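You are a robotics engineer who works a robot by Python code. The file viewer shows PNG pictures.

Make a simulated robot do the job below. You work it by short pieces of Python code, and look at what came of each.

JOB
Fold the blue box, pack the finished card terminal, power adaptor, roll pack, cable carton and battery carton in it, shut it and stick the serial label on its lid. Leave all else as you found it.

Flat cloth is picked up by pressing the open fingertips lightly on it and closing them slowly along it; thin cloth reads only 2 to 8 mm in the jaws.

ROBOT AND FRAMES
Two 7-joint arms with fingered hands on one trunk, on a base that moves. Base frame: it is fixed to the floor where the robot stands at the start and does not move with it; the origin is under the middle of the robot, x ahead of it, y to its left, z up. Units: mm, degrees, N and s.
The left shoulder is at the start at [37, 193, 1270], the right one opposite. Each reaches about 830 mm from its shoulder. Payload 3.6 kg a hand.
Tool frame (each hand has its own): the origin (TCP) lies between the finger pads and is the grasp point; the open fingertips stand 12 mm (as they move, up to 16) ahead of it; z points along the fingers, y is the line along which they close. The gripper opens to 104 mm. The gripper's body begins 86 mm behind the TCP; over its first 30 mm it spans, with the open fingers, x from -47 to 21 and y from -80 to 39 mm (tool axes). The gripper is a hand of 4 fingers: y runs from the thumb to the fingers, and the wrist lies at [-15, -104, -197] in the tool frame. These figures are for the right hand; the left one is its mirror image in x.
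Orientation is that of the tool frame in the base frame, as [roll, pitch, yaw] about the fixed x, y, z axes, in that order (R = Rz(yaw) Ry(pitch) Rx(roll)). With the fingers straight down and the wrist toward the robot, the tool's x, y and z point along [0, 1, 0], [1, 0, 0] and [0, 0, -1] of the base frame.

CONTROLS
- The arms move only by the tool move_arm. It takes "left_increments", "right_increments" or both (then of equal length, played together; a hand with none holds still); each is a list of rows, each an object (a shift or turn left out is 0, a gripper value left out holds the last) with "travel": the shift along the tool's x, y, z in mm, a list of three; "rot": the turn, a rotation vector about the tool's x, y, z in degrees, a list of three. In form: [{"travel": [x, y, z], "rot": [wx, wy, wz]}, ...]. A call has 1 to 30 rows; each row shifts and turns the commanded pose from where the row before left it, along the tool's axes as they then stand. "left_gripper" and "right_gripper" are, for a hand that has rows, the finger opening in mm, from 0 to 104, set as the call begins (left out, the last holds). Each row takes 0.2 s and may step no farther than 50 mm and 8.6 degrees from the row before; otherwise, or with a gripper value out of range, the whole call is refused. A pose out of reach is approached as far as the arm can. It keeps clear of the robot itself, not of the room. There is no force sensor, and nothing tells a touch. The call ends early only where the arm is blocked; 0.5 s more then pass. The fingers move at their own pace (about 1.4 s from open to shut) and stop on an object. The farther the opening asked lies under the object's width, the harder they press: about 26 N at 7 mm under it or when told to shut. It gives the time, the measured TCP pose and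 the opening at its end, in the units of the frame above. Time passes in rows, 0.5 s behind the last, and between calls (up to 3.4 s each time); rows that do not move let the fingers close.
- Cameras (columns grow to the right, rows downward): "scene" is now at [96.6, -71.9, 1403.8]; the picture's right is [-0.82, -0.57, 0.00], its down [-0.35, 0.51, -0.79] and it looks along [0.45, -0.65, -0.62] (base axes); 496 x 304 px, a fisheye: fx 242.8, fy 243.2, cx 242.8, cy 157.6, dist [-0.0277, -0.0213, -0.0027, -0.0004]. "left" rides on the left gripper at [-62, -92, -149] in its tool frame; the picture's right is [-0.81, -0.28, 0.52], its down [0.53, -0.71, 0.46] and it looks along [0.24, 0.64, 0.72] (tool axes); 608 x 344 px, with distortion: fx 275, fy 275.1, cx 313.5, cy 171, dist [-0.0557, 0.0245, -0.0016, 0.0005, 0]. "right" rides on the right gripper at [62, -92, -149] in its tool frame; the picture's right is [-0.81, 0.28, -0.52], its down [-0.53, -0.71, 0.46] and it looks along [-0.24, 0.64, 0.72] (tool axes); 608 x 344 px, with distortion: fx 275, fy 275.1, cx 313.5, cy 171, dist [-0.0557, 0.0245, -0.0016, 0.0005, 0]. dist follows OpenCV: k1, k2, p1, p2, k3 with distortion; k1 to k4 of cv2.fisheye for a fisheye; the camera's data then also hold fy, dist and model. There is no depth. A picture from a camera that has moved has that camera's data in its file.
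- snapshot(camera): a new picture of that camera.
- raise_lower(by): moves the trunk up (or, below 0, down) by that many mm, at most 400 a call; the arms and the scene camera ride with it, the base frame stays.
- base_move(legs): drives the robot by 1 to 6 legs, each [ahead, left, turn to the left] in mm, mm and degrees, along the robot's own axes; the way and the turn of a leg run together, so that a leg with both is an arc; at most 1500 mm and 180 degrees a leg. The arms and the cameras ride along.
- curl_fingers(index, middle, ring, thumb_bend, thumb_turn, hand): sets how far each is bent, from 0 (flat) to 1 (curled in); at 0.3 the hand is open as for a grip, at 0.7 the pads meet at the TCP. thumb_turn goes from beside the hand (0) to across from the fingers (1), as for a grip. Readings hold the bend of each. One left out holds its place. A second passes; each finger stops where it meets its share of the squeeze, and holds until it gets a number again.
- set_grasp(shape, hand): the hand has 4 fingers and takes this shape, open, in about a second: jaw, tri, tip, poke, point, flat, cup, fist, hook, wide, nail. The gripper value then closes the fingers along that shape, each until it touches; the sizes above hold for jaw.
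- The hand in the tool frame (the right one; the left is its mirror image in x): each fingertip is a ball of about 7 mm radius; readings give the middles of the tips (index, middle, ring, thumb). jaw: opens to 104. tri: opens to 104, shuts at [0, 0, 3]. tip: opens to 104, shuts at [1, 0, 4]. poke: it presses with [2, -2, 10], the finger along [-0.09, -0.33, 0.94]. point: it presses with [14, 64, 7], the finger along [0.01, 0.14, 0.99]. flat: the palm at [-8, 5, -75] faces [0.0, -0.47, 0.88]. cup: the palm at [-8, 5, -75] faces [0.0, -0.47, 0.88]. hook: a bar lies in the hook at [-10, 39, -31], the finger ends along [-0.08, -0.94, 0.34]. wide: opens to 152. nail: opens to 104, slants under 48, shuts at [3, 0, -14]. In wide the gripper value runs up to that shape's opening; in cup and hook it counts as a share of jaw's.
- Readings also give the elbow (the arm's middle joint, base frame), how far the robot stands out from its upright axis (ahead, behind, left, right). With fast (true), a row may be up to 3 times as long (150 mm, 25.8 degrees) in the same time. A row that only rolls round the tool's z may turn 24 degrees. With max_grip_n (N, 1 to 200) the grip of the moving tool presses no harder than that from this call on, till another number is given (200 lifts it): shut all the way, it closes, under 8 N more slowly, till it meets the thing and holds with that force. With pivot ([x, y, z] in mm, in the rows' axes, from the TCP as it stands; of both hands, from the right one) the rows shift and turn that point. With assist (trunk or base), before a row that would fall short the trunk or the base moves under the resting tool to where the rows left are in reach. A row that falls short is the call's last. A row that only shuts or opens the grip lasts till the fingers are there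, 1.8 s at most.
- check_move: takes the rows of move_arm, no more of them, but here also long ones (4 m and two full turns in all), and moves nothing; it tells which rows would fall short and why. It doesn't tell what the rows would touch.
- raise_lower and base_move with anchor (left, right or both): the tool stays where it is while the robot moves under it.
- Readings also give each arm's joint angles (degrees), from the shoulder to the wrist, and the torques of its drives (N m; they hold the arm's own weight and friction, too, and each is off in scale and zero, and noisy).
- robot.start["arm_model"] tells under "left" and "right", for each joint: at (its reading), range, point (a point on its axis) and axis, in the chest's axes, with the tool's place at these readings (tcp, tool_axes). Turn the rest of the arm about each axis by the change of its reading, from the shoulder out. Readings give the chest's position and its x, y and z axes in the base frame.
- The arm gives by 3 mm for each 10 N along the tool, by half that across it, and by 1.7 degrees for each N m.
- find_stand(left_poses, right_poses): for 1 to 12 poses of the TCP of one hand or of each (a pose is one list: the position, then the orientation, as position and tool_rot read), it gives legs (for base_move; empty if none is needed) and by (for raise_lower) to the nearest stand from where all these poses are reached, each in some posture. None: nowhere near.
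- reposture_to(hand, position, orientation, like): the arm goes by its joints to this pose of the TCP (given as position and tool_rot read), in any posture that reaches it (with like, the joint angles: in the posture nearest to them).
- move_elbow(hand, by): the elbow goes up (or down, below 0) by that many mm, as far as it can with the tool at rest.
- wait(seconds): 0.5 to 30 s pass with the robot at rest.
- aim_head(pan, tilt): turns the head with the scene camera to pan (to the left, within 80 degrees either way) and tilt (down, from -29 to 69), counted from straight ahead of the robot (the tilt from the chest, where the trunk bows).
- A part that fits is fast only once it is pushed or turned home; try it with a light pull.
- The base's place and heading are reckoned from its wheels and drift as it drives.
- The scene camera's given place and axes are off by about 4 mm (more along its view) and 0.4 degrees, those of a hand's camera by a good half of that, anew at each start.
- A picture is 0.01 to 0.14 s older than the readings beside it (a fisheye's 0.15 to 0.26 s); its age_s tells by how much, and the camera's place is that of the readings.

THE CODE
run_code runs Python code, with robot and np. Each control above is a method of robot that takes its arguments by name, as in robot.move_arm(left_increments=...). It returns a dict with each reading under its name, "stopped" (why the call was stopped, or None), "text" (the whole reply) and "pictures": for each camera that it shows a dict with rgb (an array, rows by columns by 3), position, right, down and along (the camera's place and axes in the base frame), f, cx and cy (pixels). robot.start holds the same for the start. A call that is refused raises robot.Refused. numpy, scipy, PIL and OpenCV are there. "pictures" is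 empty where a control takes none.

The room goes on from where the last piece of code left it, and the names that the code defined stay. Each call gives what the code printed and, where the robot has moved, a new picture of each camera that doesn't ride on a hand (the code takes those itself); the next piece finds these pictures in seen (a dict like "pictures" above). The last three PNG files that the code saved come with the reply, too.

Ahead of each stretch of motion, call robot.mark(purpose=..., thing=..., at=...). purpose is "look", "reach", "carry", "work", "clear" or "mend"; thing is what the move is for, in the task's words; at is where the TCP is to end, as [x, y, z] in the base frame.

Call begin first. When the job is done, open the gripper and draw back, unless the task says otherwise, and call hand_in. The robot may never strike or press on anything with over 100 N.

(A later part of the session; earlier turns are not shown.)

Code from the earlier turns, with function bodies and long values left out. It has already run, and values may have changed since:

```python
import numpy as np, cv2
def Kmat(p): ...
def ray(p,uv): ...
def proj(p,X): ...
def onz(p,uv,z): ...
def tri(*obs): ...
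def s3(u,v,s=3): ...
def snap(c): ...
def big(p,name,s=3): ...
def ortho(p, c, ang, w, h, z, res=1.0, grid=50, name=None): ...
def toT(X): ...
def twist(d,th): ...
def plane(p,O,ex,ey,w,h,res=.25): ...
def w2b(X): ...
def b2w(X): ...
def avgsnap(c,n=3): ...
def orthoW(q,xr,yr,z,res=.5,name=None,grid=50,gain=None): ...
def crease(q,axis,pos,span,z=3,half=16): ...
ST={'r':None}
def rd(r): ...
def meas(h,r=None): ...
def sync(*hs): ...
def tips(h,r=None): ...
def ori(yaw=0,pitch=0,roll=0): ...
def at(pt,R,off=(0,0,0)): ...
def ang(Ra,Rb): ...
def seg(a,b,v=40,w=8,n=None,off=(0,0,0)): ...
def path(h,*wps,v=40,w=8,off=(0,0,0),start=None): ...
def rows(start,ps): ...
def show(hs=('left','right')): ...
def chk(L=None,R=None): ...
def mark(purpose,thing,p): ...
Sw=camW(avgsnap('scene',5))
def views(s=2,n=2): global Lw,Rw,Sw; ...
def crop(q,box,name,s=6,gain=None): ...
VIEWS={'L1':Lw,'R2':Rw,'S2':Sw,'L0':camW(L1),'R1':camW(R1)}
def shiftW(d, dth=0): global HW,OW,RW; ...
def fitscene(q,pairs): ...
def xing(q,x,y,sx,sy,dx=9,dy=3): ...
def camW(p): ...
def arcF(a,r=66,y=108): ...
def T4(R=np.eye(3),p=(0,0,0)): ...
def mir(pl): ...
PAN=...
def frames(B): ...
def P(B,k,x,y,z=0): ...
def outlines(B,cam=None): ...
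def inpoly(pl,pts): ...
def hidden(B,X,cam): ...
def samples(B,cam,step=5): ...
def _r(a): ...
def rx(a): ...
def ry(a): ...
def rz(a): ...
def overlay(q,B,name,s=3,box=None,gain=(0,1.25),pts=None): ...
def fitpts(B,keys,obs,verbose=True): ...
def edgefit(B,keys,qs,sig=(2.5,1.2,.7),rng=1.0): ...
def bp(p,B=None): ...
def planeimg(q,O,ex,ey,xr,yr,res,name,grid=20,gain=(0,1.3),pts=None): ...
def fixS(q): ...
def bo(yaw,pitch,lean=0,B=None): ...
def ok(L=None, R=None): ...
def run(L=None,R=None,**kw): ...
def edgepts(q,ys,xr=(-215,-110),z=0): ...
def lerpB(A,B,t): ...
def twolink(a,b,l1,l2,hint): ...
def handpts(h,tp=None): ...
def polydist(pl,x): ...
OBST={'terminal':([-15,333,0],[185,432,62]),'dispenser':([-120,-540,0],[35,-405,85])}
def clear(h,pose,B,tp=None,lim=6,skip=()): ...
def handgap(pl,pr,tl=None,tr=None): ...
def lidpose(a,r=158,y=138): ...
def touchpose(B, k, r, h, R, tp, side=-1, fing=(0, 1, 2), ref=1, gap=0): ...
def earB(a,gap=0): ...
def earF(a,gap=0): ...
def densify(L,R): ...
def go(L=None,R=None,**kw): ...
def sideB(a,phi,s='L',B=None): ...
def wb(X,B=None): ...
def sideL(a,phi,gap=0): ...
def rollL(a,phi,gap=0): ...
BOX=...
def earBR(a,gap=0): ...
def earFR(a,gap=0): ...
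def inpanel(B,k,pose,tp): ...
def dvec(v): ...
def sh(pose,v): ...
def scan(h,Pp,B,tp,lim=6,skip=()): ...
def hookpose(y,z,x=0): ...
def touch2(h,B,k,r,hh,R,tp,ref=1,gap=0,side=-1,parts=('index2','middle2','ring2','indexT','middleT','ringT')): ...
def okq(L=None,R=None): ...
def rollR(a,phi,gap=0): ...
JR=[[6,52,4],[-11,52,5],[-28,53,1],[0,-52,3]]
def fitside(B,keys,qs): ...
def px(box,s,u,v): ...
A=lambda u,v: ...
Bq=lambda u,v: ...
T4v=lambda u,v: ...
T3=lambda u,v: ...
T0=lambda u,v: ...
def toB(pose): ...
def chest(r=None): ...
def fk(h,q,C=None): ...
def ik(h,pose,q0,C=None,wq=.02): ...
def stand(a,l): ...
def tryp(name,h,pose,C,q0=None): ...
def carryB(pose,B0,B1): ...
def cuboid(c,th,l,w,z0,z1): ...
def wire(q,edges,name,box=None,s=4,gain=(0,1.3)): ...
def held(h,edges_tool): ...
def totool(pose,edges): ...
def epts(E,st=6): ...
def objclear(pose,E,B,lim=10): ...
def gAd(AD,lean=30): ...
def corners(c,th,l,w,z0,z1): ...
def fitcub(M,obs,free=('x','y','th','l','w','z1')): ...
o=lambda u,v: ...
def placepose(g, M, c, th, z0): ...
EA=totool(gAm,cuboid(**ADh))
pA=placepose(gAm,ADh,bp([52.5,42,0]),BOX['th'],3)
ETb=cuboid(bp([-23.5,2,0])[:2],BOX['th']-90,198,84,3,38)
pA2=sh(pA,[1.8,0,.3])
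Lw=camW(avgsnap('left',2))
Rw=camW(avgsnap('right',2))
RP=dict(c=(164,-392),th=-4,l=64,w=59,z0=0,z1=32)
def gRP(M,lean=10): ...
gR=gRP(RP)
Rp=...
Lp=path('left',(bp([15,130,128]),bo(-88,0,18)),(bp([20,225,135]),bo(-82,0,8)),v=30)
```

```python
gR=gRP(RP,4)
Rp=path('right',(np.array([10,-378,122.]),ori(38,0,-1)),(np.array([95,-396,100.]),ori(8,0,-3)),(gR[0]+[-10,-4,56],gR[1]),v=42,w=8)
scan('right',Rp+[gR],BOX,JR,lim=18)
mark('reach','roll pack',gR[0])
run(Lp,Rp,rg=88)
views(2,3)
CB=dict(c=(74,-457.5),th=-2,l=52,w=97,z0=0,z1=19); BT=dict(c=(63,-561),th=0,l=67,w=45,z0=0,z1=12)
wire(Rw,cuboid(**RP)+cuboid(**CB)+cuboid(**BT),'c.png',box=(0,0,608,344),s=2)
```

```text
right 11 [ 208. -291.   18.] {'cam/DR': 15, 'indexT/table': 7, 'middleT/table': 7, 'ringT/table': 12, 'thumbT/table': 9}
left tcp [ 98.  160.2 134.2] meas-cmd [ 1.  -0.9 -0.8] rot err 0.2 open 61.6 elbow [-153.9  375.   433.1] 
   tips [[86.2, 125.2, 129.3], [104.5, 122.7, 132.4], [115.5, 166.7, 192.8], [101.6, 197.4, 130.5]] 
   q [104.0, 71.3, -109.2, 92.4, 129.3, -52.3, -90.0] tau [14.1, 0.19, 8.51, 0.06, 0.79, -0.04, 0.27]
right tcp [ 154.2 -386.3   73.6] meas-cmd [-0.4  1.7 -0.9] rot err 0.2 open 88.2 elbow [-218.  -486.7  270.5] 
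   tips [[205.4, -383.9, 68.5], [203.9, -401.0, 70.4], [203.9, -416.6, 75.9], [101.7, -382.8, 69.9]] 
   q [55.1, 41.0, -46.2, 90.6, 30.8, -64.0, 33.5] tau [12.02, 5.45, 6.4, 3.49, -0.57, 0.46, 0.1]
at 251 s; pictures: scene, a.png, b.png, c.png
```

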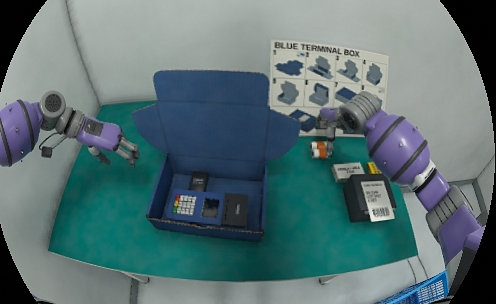

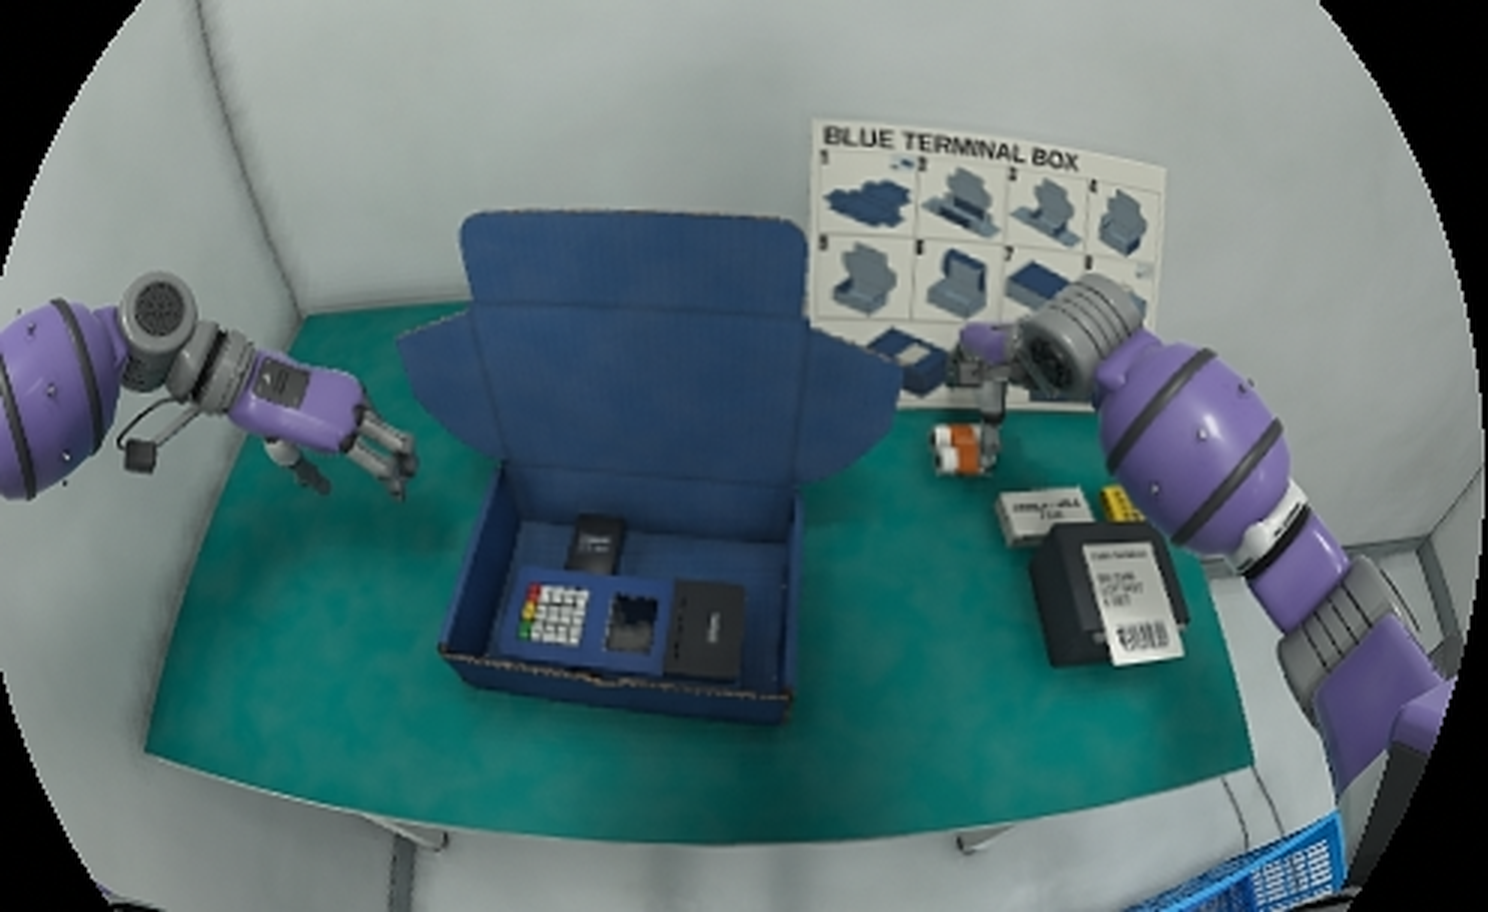

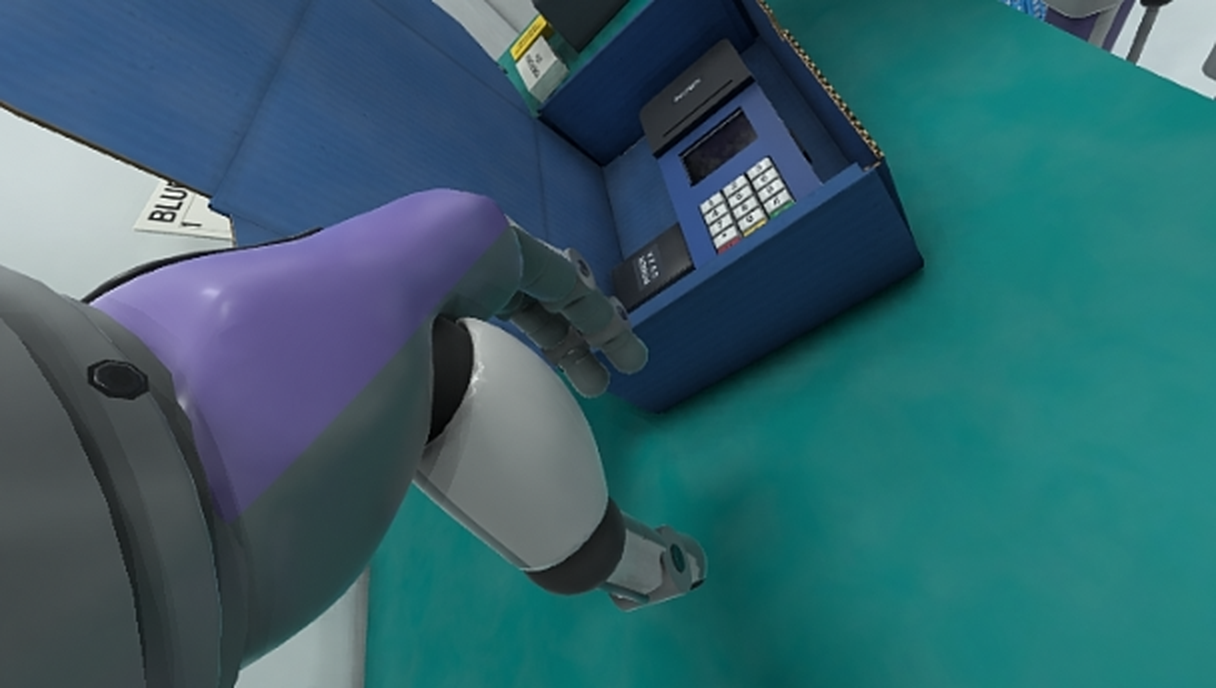

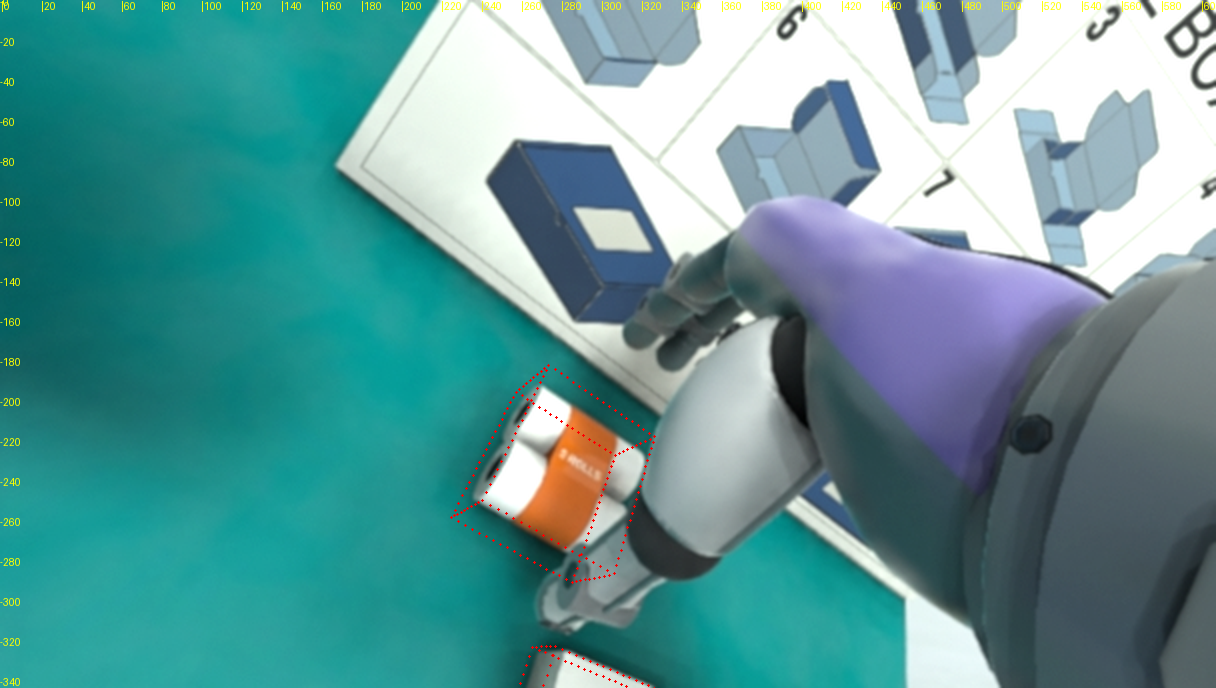

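```python
def rolls(M):
    E=[]; r=M['l']/4; Rz=rz(M['th']); c=np.array([*M['c'],M['z0']]); t=np.radians(np.arange(0,361,20))
    for sx in (-1,1):
        for sy in (-1,1):
            X=np.c_[sx*r+r*np.cos(t),np.full(len(t),sy*M['w']/2),r+r*np.sin(t)]@Rz.T+c; E+=list(zip(X[:-1],X[1:]))
        E.append((Rz@[sx*r,-M['w']/2,2*r]+c,Rz@[sx*r,M['w']/2,2*r]+c))
    return E
VIEWS['R9']=Rw; VIEWS['S9']=Sw
RP=dict(c=(163,-393),th=-4,l=61,w=57,z0=0,z1=30.5)
wire(Rw,rolls(RP),'c.png'); wire(VIEWS['R1'],rolls(RP),'b.png'); wire(Sw,rolls(RP)+cuboid(**CB)+cuboid(**BT),'a.png')
```

```text
at 251 s; pictures: c.png, b.png, a.png
```

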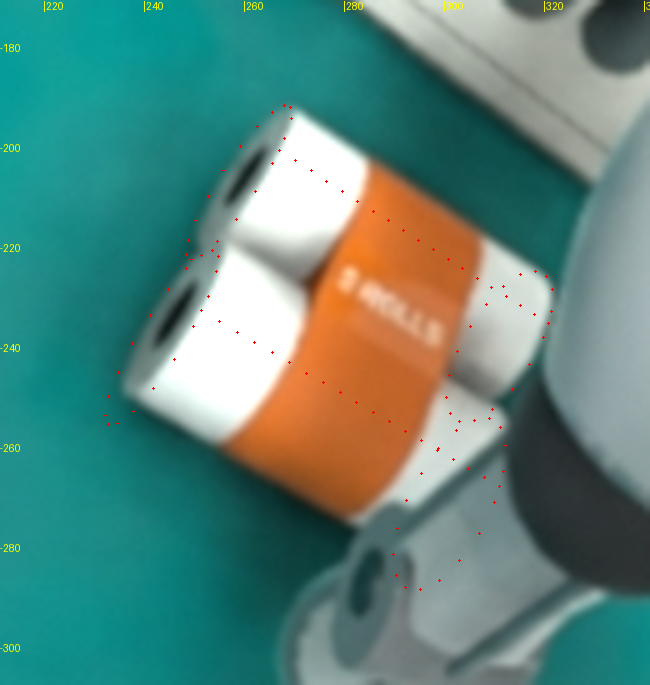

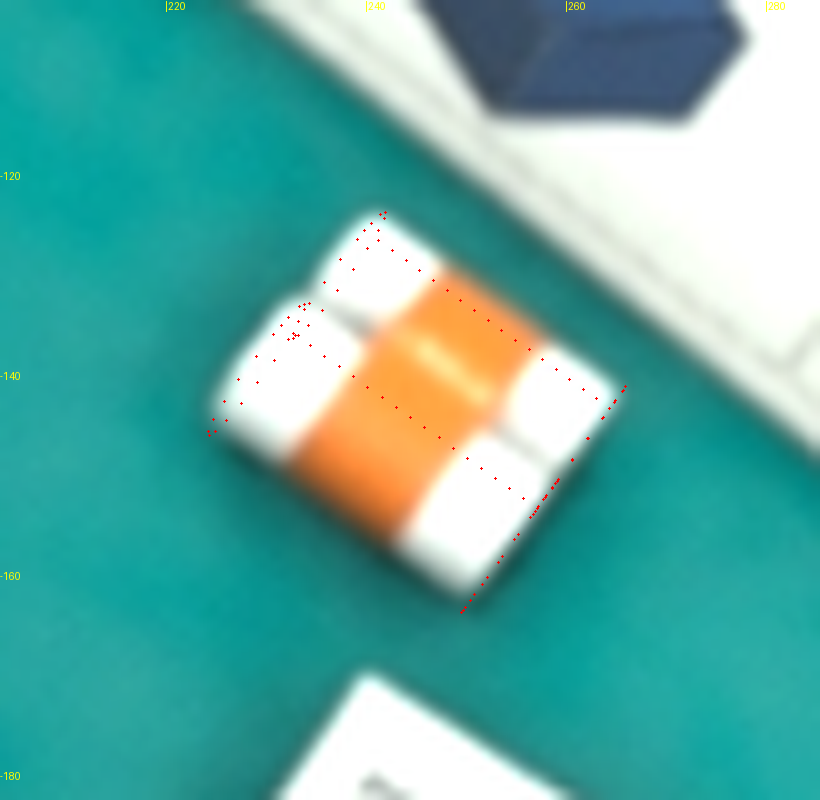

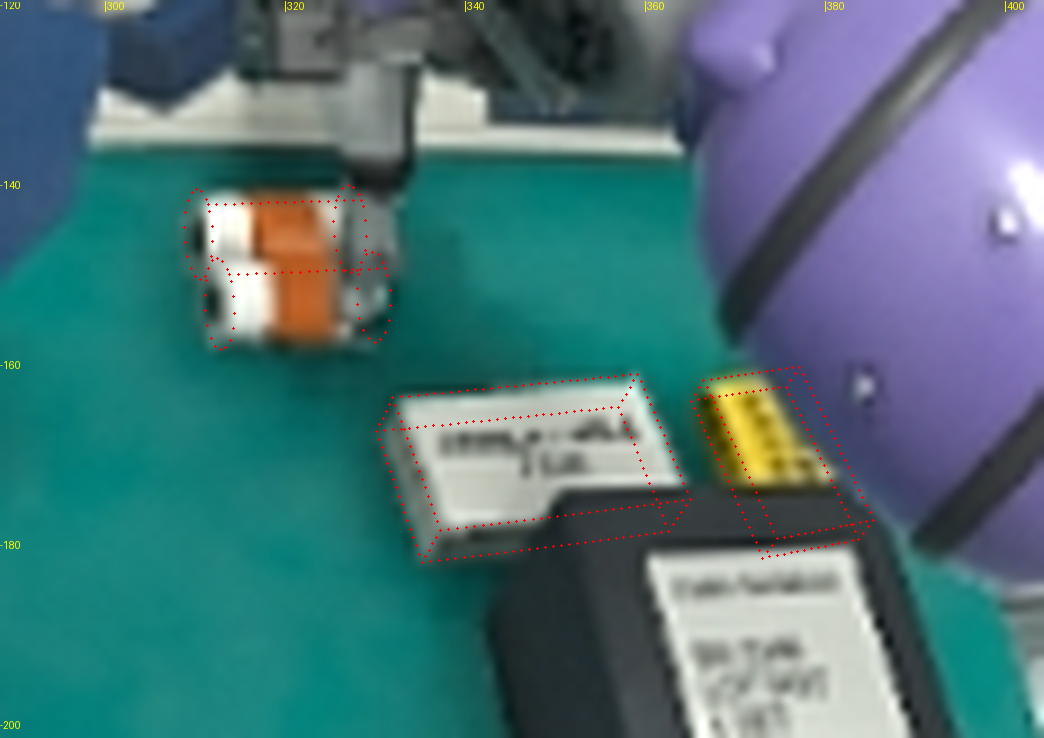

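```python
RP=dict(c=(164.5,-393),th=-4,l=59,w=57,z0=0,z1=29.5)
gR=(np.array([*RP['c'],17.])+7*rz(RP['th'])[:,1],ori(RP['th'],0,-4))
run(R=path('right',(gR[0]+[-1,-1,26],gR[1]),gR+(12,),v=20),quiet=True)
go(R=[gR]*8,rg=0); print(ST['r']['right_fingertips'])
gRm=meas('right'); ER=totool(gRm,rolls(RP))
mark('carry','roll pack',bp([45,-40,20]))
go(R=path('right',(gR[0]+[-2,0,12],gR[1],8),(gR[0]+[-22,-4,62],gR[1],25))); print(ST['r']['right_fingertips'])
views(2); wire(Rw,held('right',ER),'b.png')
```

```text
right tcp [ 165.7 -385.8   15.9] meas-cmd [ 0.7  0.2 -1.1] rot err 0.1 open 45.0 elbow [-211.  -465.2  252. ] 
   tips [[197.8, -383.6, 11.3], [194.9, -399.3, 14.2], [194.2, -414.4, 17.9], [131.1, -382.9, 12.6]] 
   q [54.1, 36.9, -49.0, 80.2, 28.1, -55.4, 32.7] tau [13.15, 4.6, 5.59, 3.71, -0.51, 0.55, 0.09]
[[4.7, 31.9, 4.3], [-11.3, 30.1, 2.5], [-26.7, 30.4, -0.1], [0.8, -34.7, 3.3]]
right tcp [ 142.6 -386.9   78.9] meas-cmd [-0.4  3.1 -0.1] rot err 0.1 open 44.1 elbow [-227.5 -494.1  271.7] 
   tips [[174.7, -384.7, 74.3], [171.9, -400.1, 74.8], [171.1, -415.6, 80.9], [108.0, -384.0, 75.6]] 
   q [54.2, 43.5, -45.9, 94.5, 31.4, -65.2, 34.7] tau [12.78, 5.12, 6.3, 3.03, -0.45, 0.6, 0.07]
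[[4.7, 31.9, 4.3], [-10.8, 30.1, 4.9], [-26.7, 30.4, -0.1], [0.8, -34.7, 3.3]]
at 257 s; pictures: scene, a.png, c.png, b.png
```

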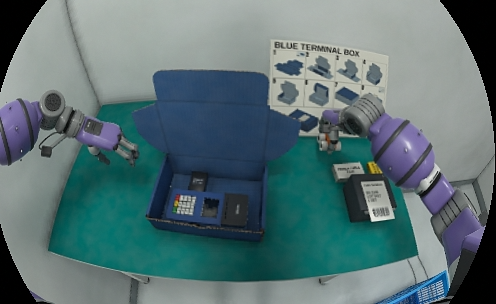

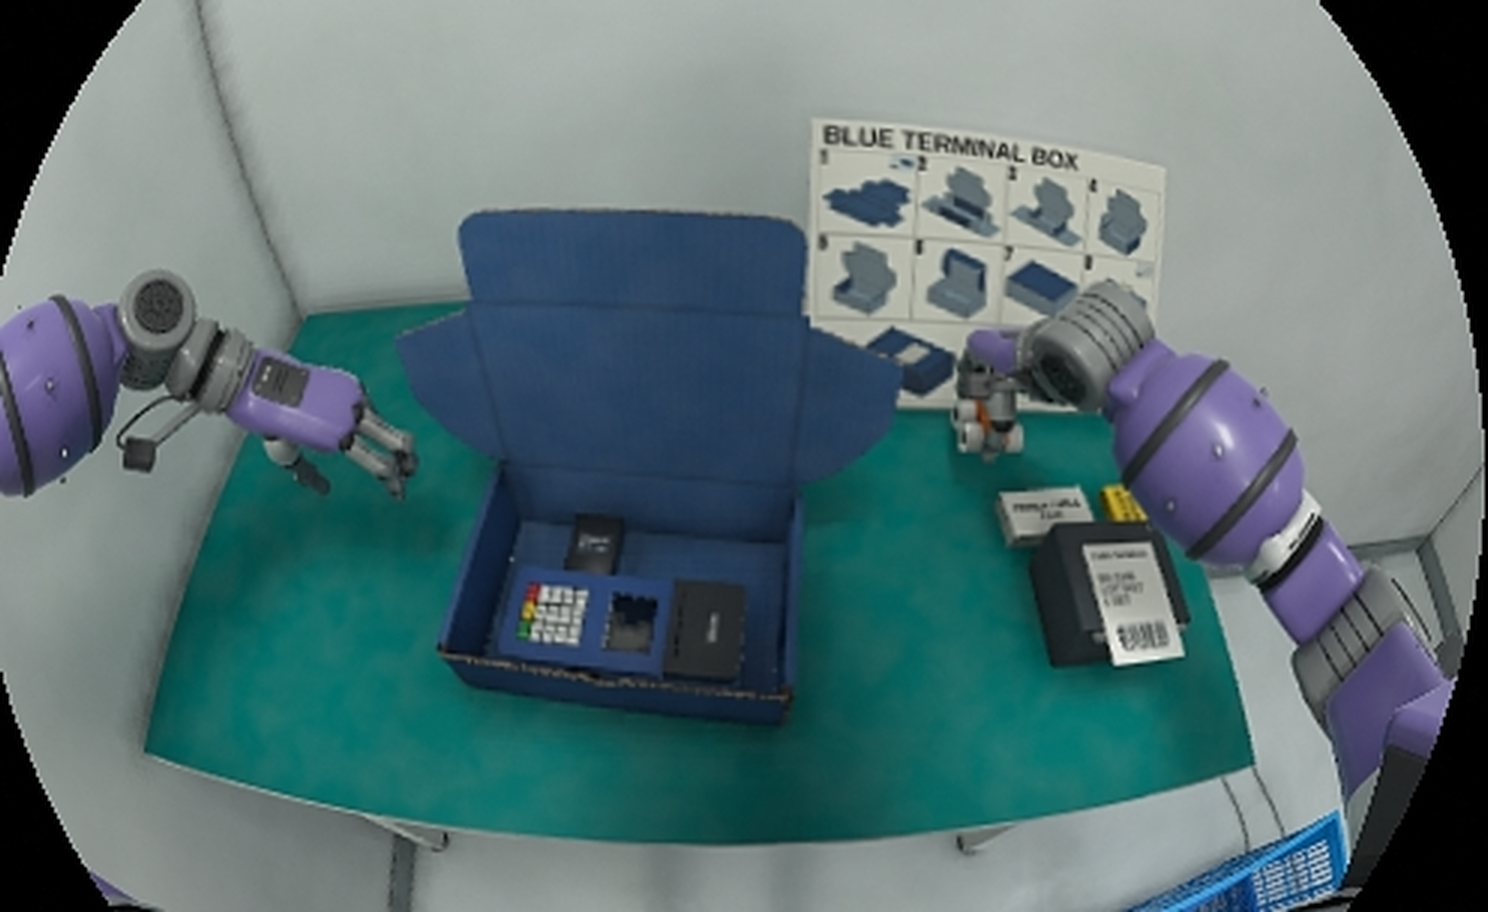

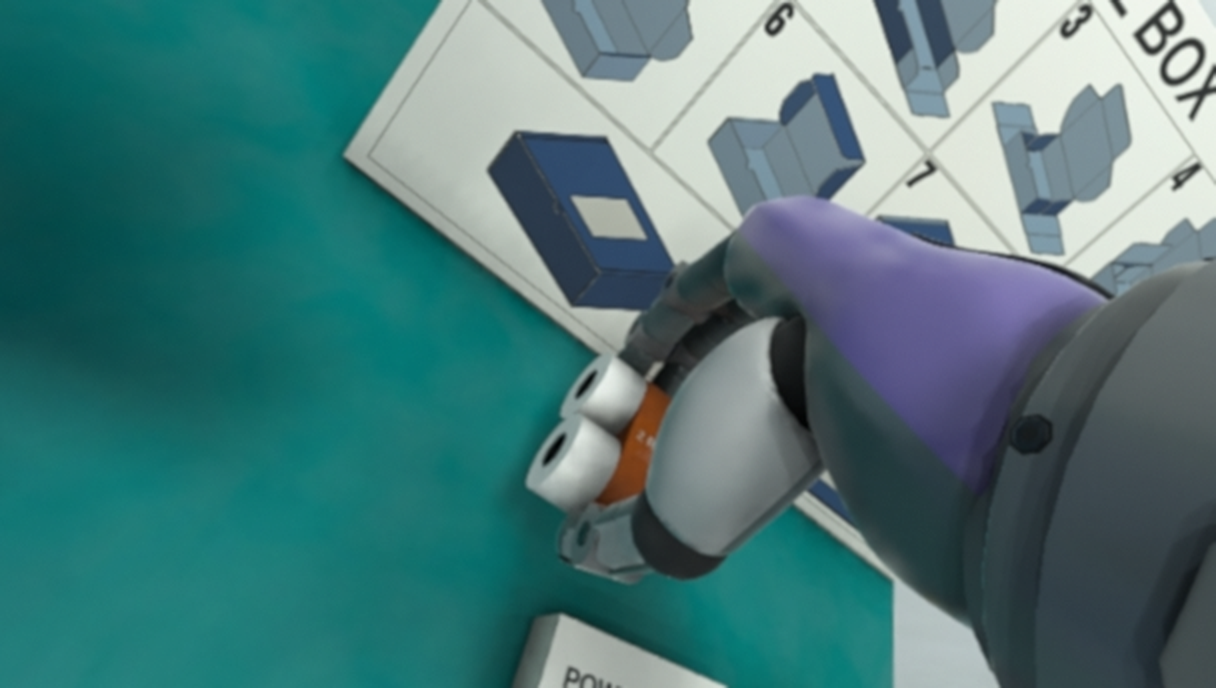

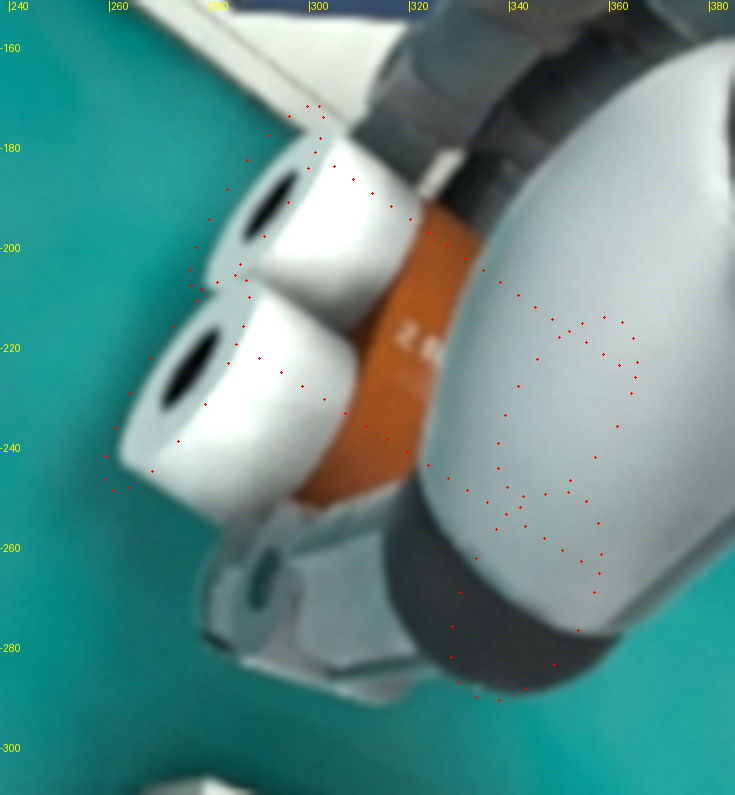

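```python
sync('right')
pR=placepose(gRm,RP,bp([52,-42,0]),BOX['th']+90,3); print(wb(pR[0]))
Rp=path('right',(np.array([70,-378,108.]),ori(22,0,-4)),(np.array([8,-300,120.]),ori(56,0,-4)),(bp([18,-125,120]),bo(86,0,4)),sh(pR,[-3,-6,92]),sh(pR,[1,0,48]),v=42,w=8)
tp=ST['r']['right_fingertips']; q=np.array(ST['r']['right_joint angles']); bad=False
for i,x in enumerate(Rp+[pR]):
    q,e,pts=ik('right',x,q); c=clear('right',x,BOX,tp,14); oc=objclear(x,ER,BOX,12)
    fa=np.linspace(pts[4],pts[5],12); F=frames(BOX); dfa=min(polydist(PAN[k][3],(fa-F[k][:3,3])@F[k][:3,:3]).min() for k in ('lid','tuck','DR'))
    print(i,wb(x[0]).round(),oc,{str(k):v for k,v in c.items()},'e%.1f'%e,round(dfa))
print(okq(R=Rp+[pR]))
```

```text
[ 44.7 -41.4  18.9]
0 [ 169. -301.   86.] {} {} e0.0 152
1 [ 150. -303.   93.] {} {} e0.0 170
2 [ 132. -305.  101.] {} {} e0.0 187
3 [ 114. -306.  108.] {} {} e0.0 205
4 [  98. -294.  110.] {} {} e0.0 206
5 [  83. -282.  113.] {} {} e0.0 207
6 [  67. -269.  115.] {} {} e0.0 207
7 [  52. -257.  118.] {} {} e0.0 205
8 [  36. -244.  120.] {} {} e0.0 203
9 [  30. -205.  120.] {} {} e0.0 176
10 [  24. -165.  120.] {} {} e0.0 153
11 [  18. -125.  120.] {} {} e0.0 136
12 [ 30. -86. 115.] {} {} e0.0 107
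13 [ 42. -47. 111.] {} {} e0.0 71
14 [ 44. -44.  89.] {} {} e0.0 67
15 [ 46. -41.  67.] {'B': 9.1} {'palm/lid': 13, 'ring2/B': 14, 'ringT/B': 13, 'wrist/DR': 12, 'wrist/lid': 13} e0.0 61
16 [ 45. -41.  19.] {'base': 0.2, 'B': 4.7} {'indexT/base': 4, 'indexT/table': 7, 'middleT/base': 5, 'middleT/table': 8, 'palm/lid': 12, 'ring1/B': 13, 'ring2/B': 9, 'ringT/B': 9, 'ringT/base': 11, 'ringT/table': 14, 'thumbT/base': 6, 'thumbT/table': 9, 'wrist/DR': 7, 'wrist/lid': 11} e0.0 55
ok
at 257 s; pictures: scene
```

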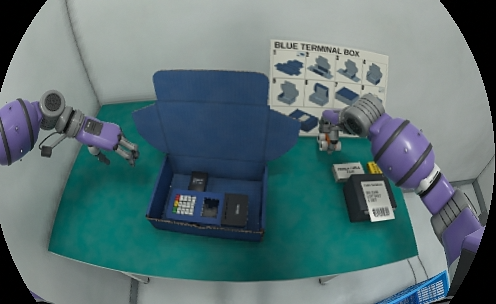

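```python
Rl=rz(BOX['th'])@ry(-3)@rz(-BOX['th'])
pR=(pR[0]+[0,0,.7],Rl@pR[1]); print(clear('right',pR,BOX,tp,20))
Rp=path('right',(np.array([70,-378,108.]),ori(22,0,-4)),(np.array([8,-300,120.]),ori(56,0,-5)),(bp([18,-125,120]),bo(86,0,7)),sh(pR,[-3,-6,92]),sh(pR,[1,0,48]),v=42,w=8)
run(R=Rp)
views(2,3)
wire(Lw,held('right',ER)+ETb,'b.png',box=(270,0,440,160),s=6); overlay(Rw,BOX,'c.png',2,pts=epts(held('right',ER),30))
```

```text
{'index2/base': 15, 'index2/table': 18, 'indexT/base': 5, 'indexT/table': 8, 'middle2/base': 17, 'middleT/base': 6, 'middleT/table': 9, 'palm/lid': 17, 'ring1/B': 16, 'ring1/lid': 20, 'ring2/B': 10, 'ringT/B': 9, 'ringT/base': 13, 'ringT/table': 16, 'thumb1/IR': 19, 'thumbT/base': 6, 'thumbT/table': 9, 'wrist/DR': 17}
right tcp [  61.6 -107.6   67.3] meas-cmd [-1.  -3.3 -0.3] rot err 0.3 open 44.0 elbow [-167.7 -419.7  253.5] 
   tips [[64.8, -75.6, 62.5], [79.9, -80.0, 64.7], [95.4, -84.8, 70.2], [54.1, -140.3, 64.3]] 
   q [61.4, 26.7, -63.4, 97.4, 62.7, -60.5, -30.5] tau [12.12, 0.73, 6.3, 4.15, -0.01, 0.62, 0.13]
at 261 s; pictures: scene, a.png, b.png, c.png
```

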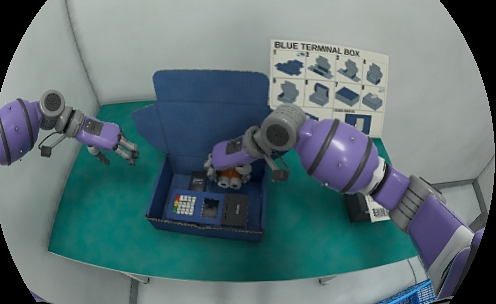

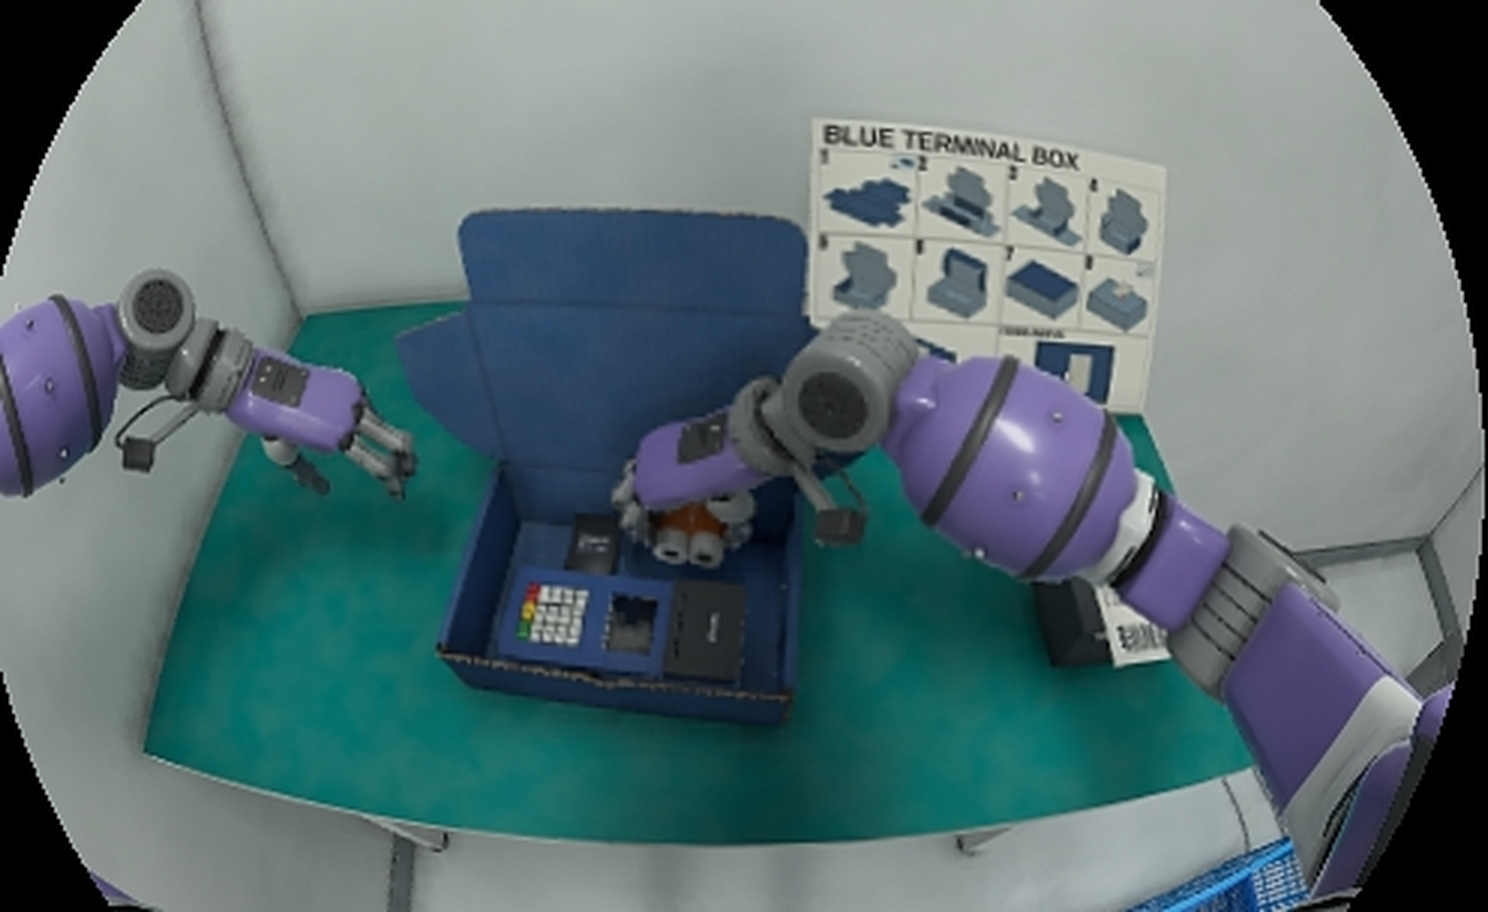

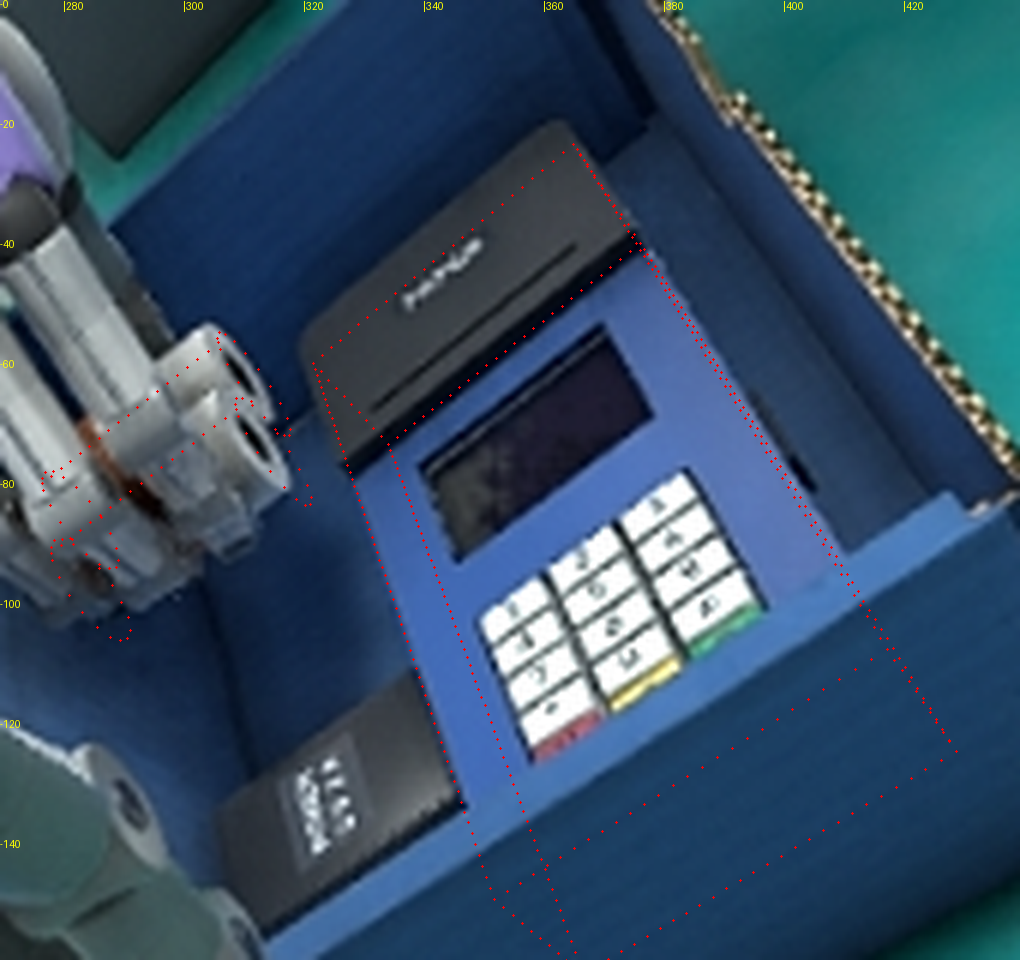

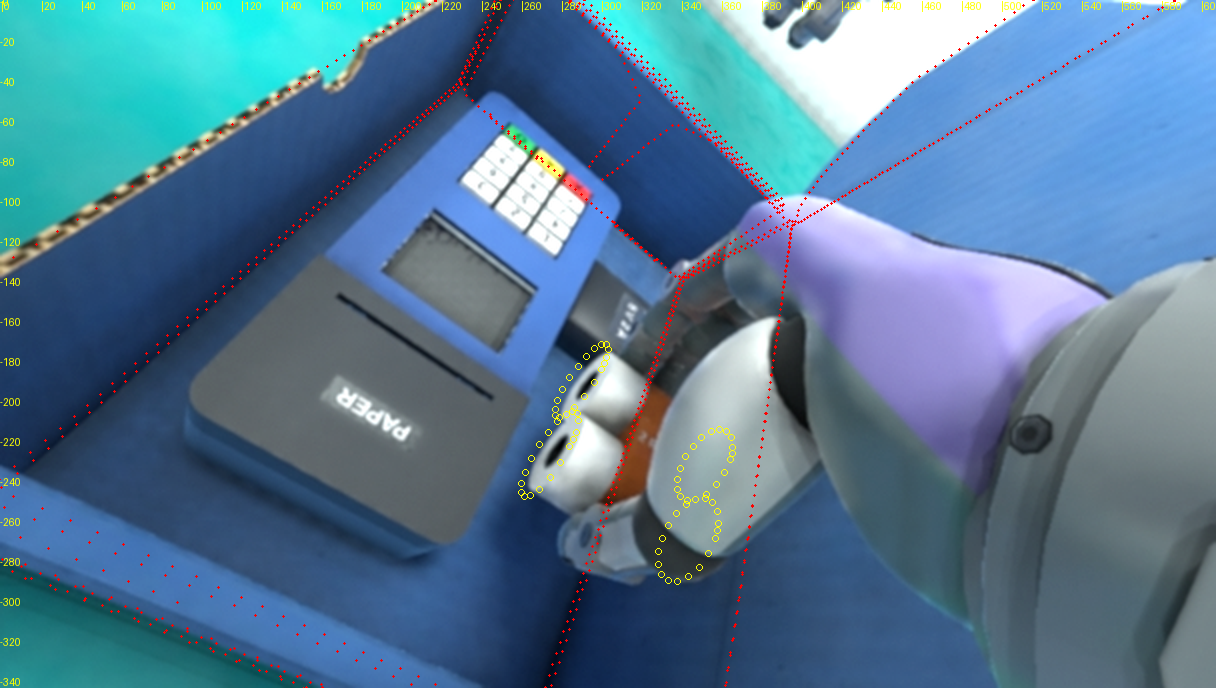

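```python
pR2=sh(pR,[.5,2,0])
go(R=path('right',sh(pR2,[1,0,20]),sh(pR2,[0,0,4]),pR2,v=14))
mark('clear','roll pack',pR[0]+[-25,-20,100])
go(R=[pR2]*3,rg=74)
go(R=path('right',sh(pR2,[-1,0,22])+(12,),sh(pR2,[-14,-8,92]),v=34))
views(2)
CB=dict(c=(74.5,-457.5),th=-2,l=51,w=96,z0=0,z1=19)
def gCB(M,lean=7): return (np.array([*M['c'],13.])-8*rz(M['th'])[:,0],ori(M['th']+90,0,-lean))
gC=gCB(CB); sync('right')
Rp=path('right',(np.array([8,-230,122.]),ori(80,0,-7)),(np.array([25,-370,118.]),ori(85,0,-7)),(gC[0]+[-2,8,84],gC[1]),v=45)
q=np.array(ST['r']['right_joint angles']); JR=[[6,59,3],[-11,59,4],[-28,60,0],[0,-59,2]]
for i,x in enumerate(Rp+path('right',gC,start=Rp[-1],v=25)):
    q,e,pts=ik('right',x,q); print(i,x[0].round(),{str(k):v for k,v in clear('right',x,BOX,JR,16).items()},'e%.1f'%e,q.round(),round(np.linalg.norm(pts[5]-pts[1])))
print(okq(R=Rp+[gC]))
```

```text
right tcp [  63.7 -104.3   20.1] meas-cmd [ 1.1 -2.   0.5] rot err 0.3 open 44.0 elbow [-173.6 -405.6  238.6] 
   tips [[66.7, -72.2, 15.3], [81.9, -76.6, 17.5], [97.4, -81.4, 22.9], [56.3, -137.1, 17.1]] 
   q [58.8, 24.7, -66.1, 90.4, 61.9, -54.5, -35.0] tau [12.63, -0.45, 5.71, 3.6, 0.11, 0.71, 0.04]
right tcp [  64.  -104.2   20. ] meas-cmd [ 1.3 -2.   0.4] rot err 0.2 open 75.1 elbow [-173.6 -405.6  238.6] 
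   tips [[68.2, -59.5, 15.8], [84.5, -63.5, 17.5], [101.0, -66.0, 22.1], [53.9, -148.7, 17.3]] 
   q [58.8, 24.7, -66.1, 90.4, 61.9, -54.4, -35.0] tau [12.05, -0.3, 5.43, 4.2, 0.06, 0.62, 0.11]
right tcp [  46.7 -110.1  111.2] meas-cmd [-0.5 -3.2 -0.4] rot err 0.2 open 75.2 elbow [-163.1 -434.5  268. ] 
   tips [[50.9, -65.3, 107.0], [67.2, -69.4, 108.7], [83.7, -71.9, 113.3], [36.6, -154.6, 108.5]] 
   q [64.0, 29.3, -62.3, 105.6, 63.4, -65.1, -24.3] tau [12.69, 0.12, 6.42, 3.22, 0.07, 0.52, 0.08]
0 [  34. -150.  115.] {} e0.0 [ 62.  37. -60. 110.  68. -65. -28.] 392
1 [  21. -190.  118.] {} e0.0 [ 61.  44. -58. 113.  73. -64. -33.] 380
2 [   8. -230.  122.] {} e0.0 [ 59.  51. -55. 115.  79. -63. -39.] 372
3 [  12. -265.  121.] {} e0.0 [ 58.  55. -53. 112.  85. -63. -48.] 385
4 [  16. -300.  120.] {} e0.0 [ 58.  57. -52. 108.  91. -64. -57.] 401
5 [  21. -335.  119.] {} e0.0 [ 57.  59. -50. 103.  96. -66. -65.] 420
6 [  25. -370.  118.] {} e0.0 [ 57.  61. -48.  97. 100. -69. -73.] 440
7 [  38. -396.  111.] {} e0.0 [ 59.  59. -48.  90. 102. -72. -80.] 467
8 [  51. -423.  104.] {} e0.0 [ 61.  57. -48.  81. 103. -76. -87.] 495
9 [  65. -449.   97.] {} e0.0 [ 63.  54. -48.  71. 103. -80. -94.] 523
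10 [  65. -451.   76.] {} e0.0 [ 62.  52. -48.  68. 103. -78. -97.] 531
11 [  66. -453.   55.] {} e0.0 [  61.   51.  -49.   64.  102.  -77. -100.] 539
12 [  66. -455.   34.] {} e0.0 [  61.   49.  -49.   60.  102.  -77. -103.] 549
13 [  67. -457.   13.] {'index1/dispenser': 14, 'index2/table': 13, 'indexT/table': 2, 'middle2/table': 15, 'middleT/table': 3, 'palm/dispenser': 14, 'ringT/table': 9, 'thumb1/dispenser': 11, 'thumb2/dispenser': 16, 'thumbT/table': 4} e0.0 [  60.   46.  -50.   55.  102.  -76. -106.] 559
ok
at 265 s; pictures: scene, a.png, b.png, c.png
```

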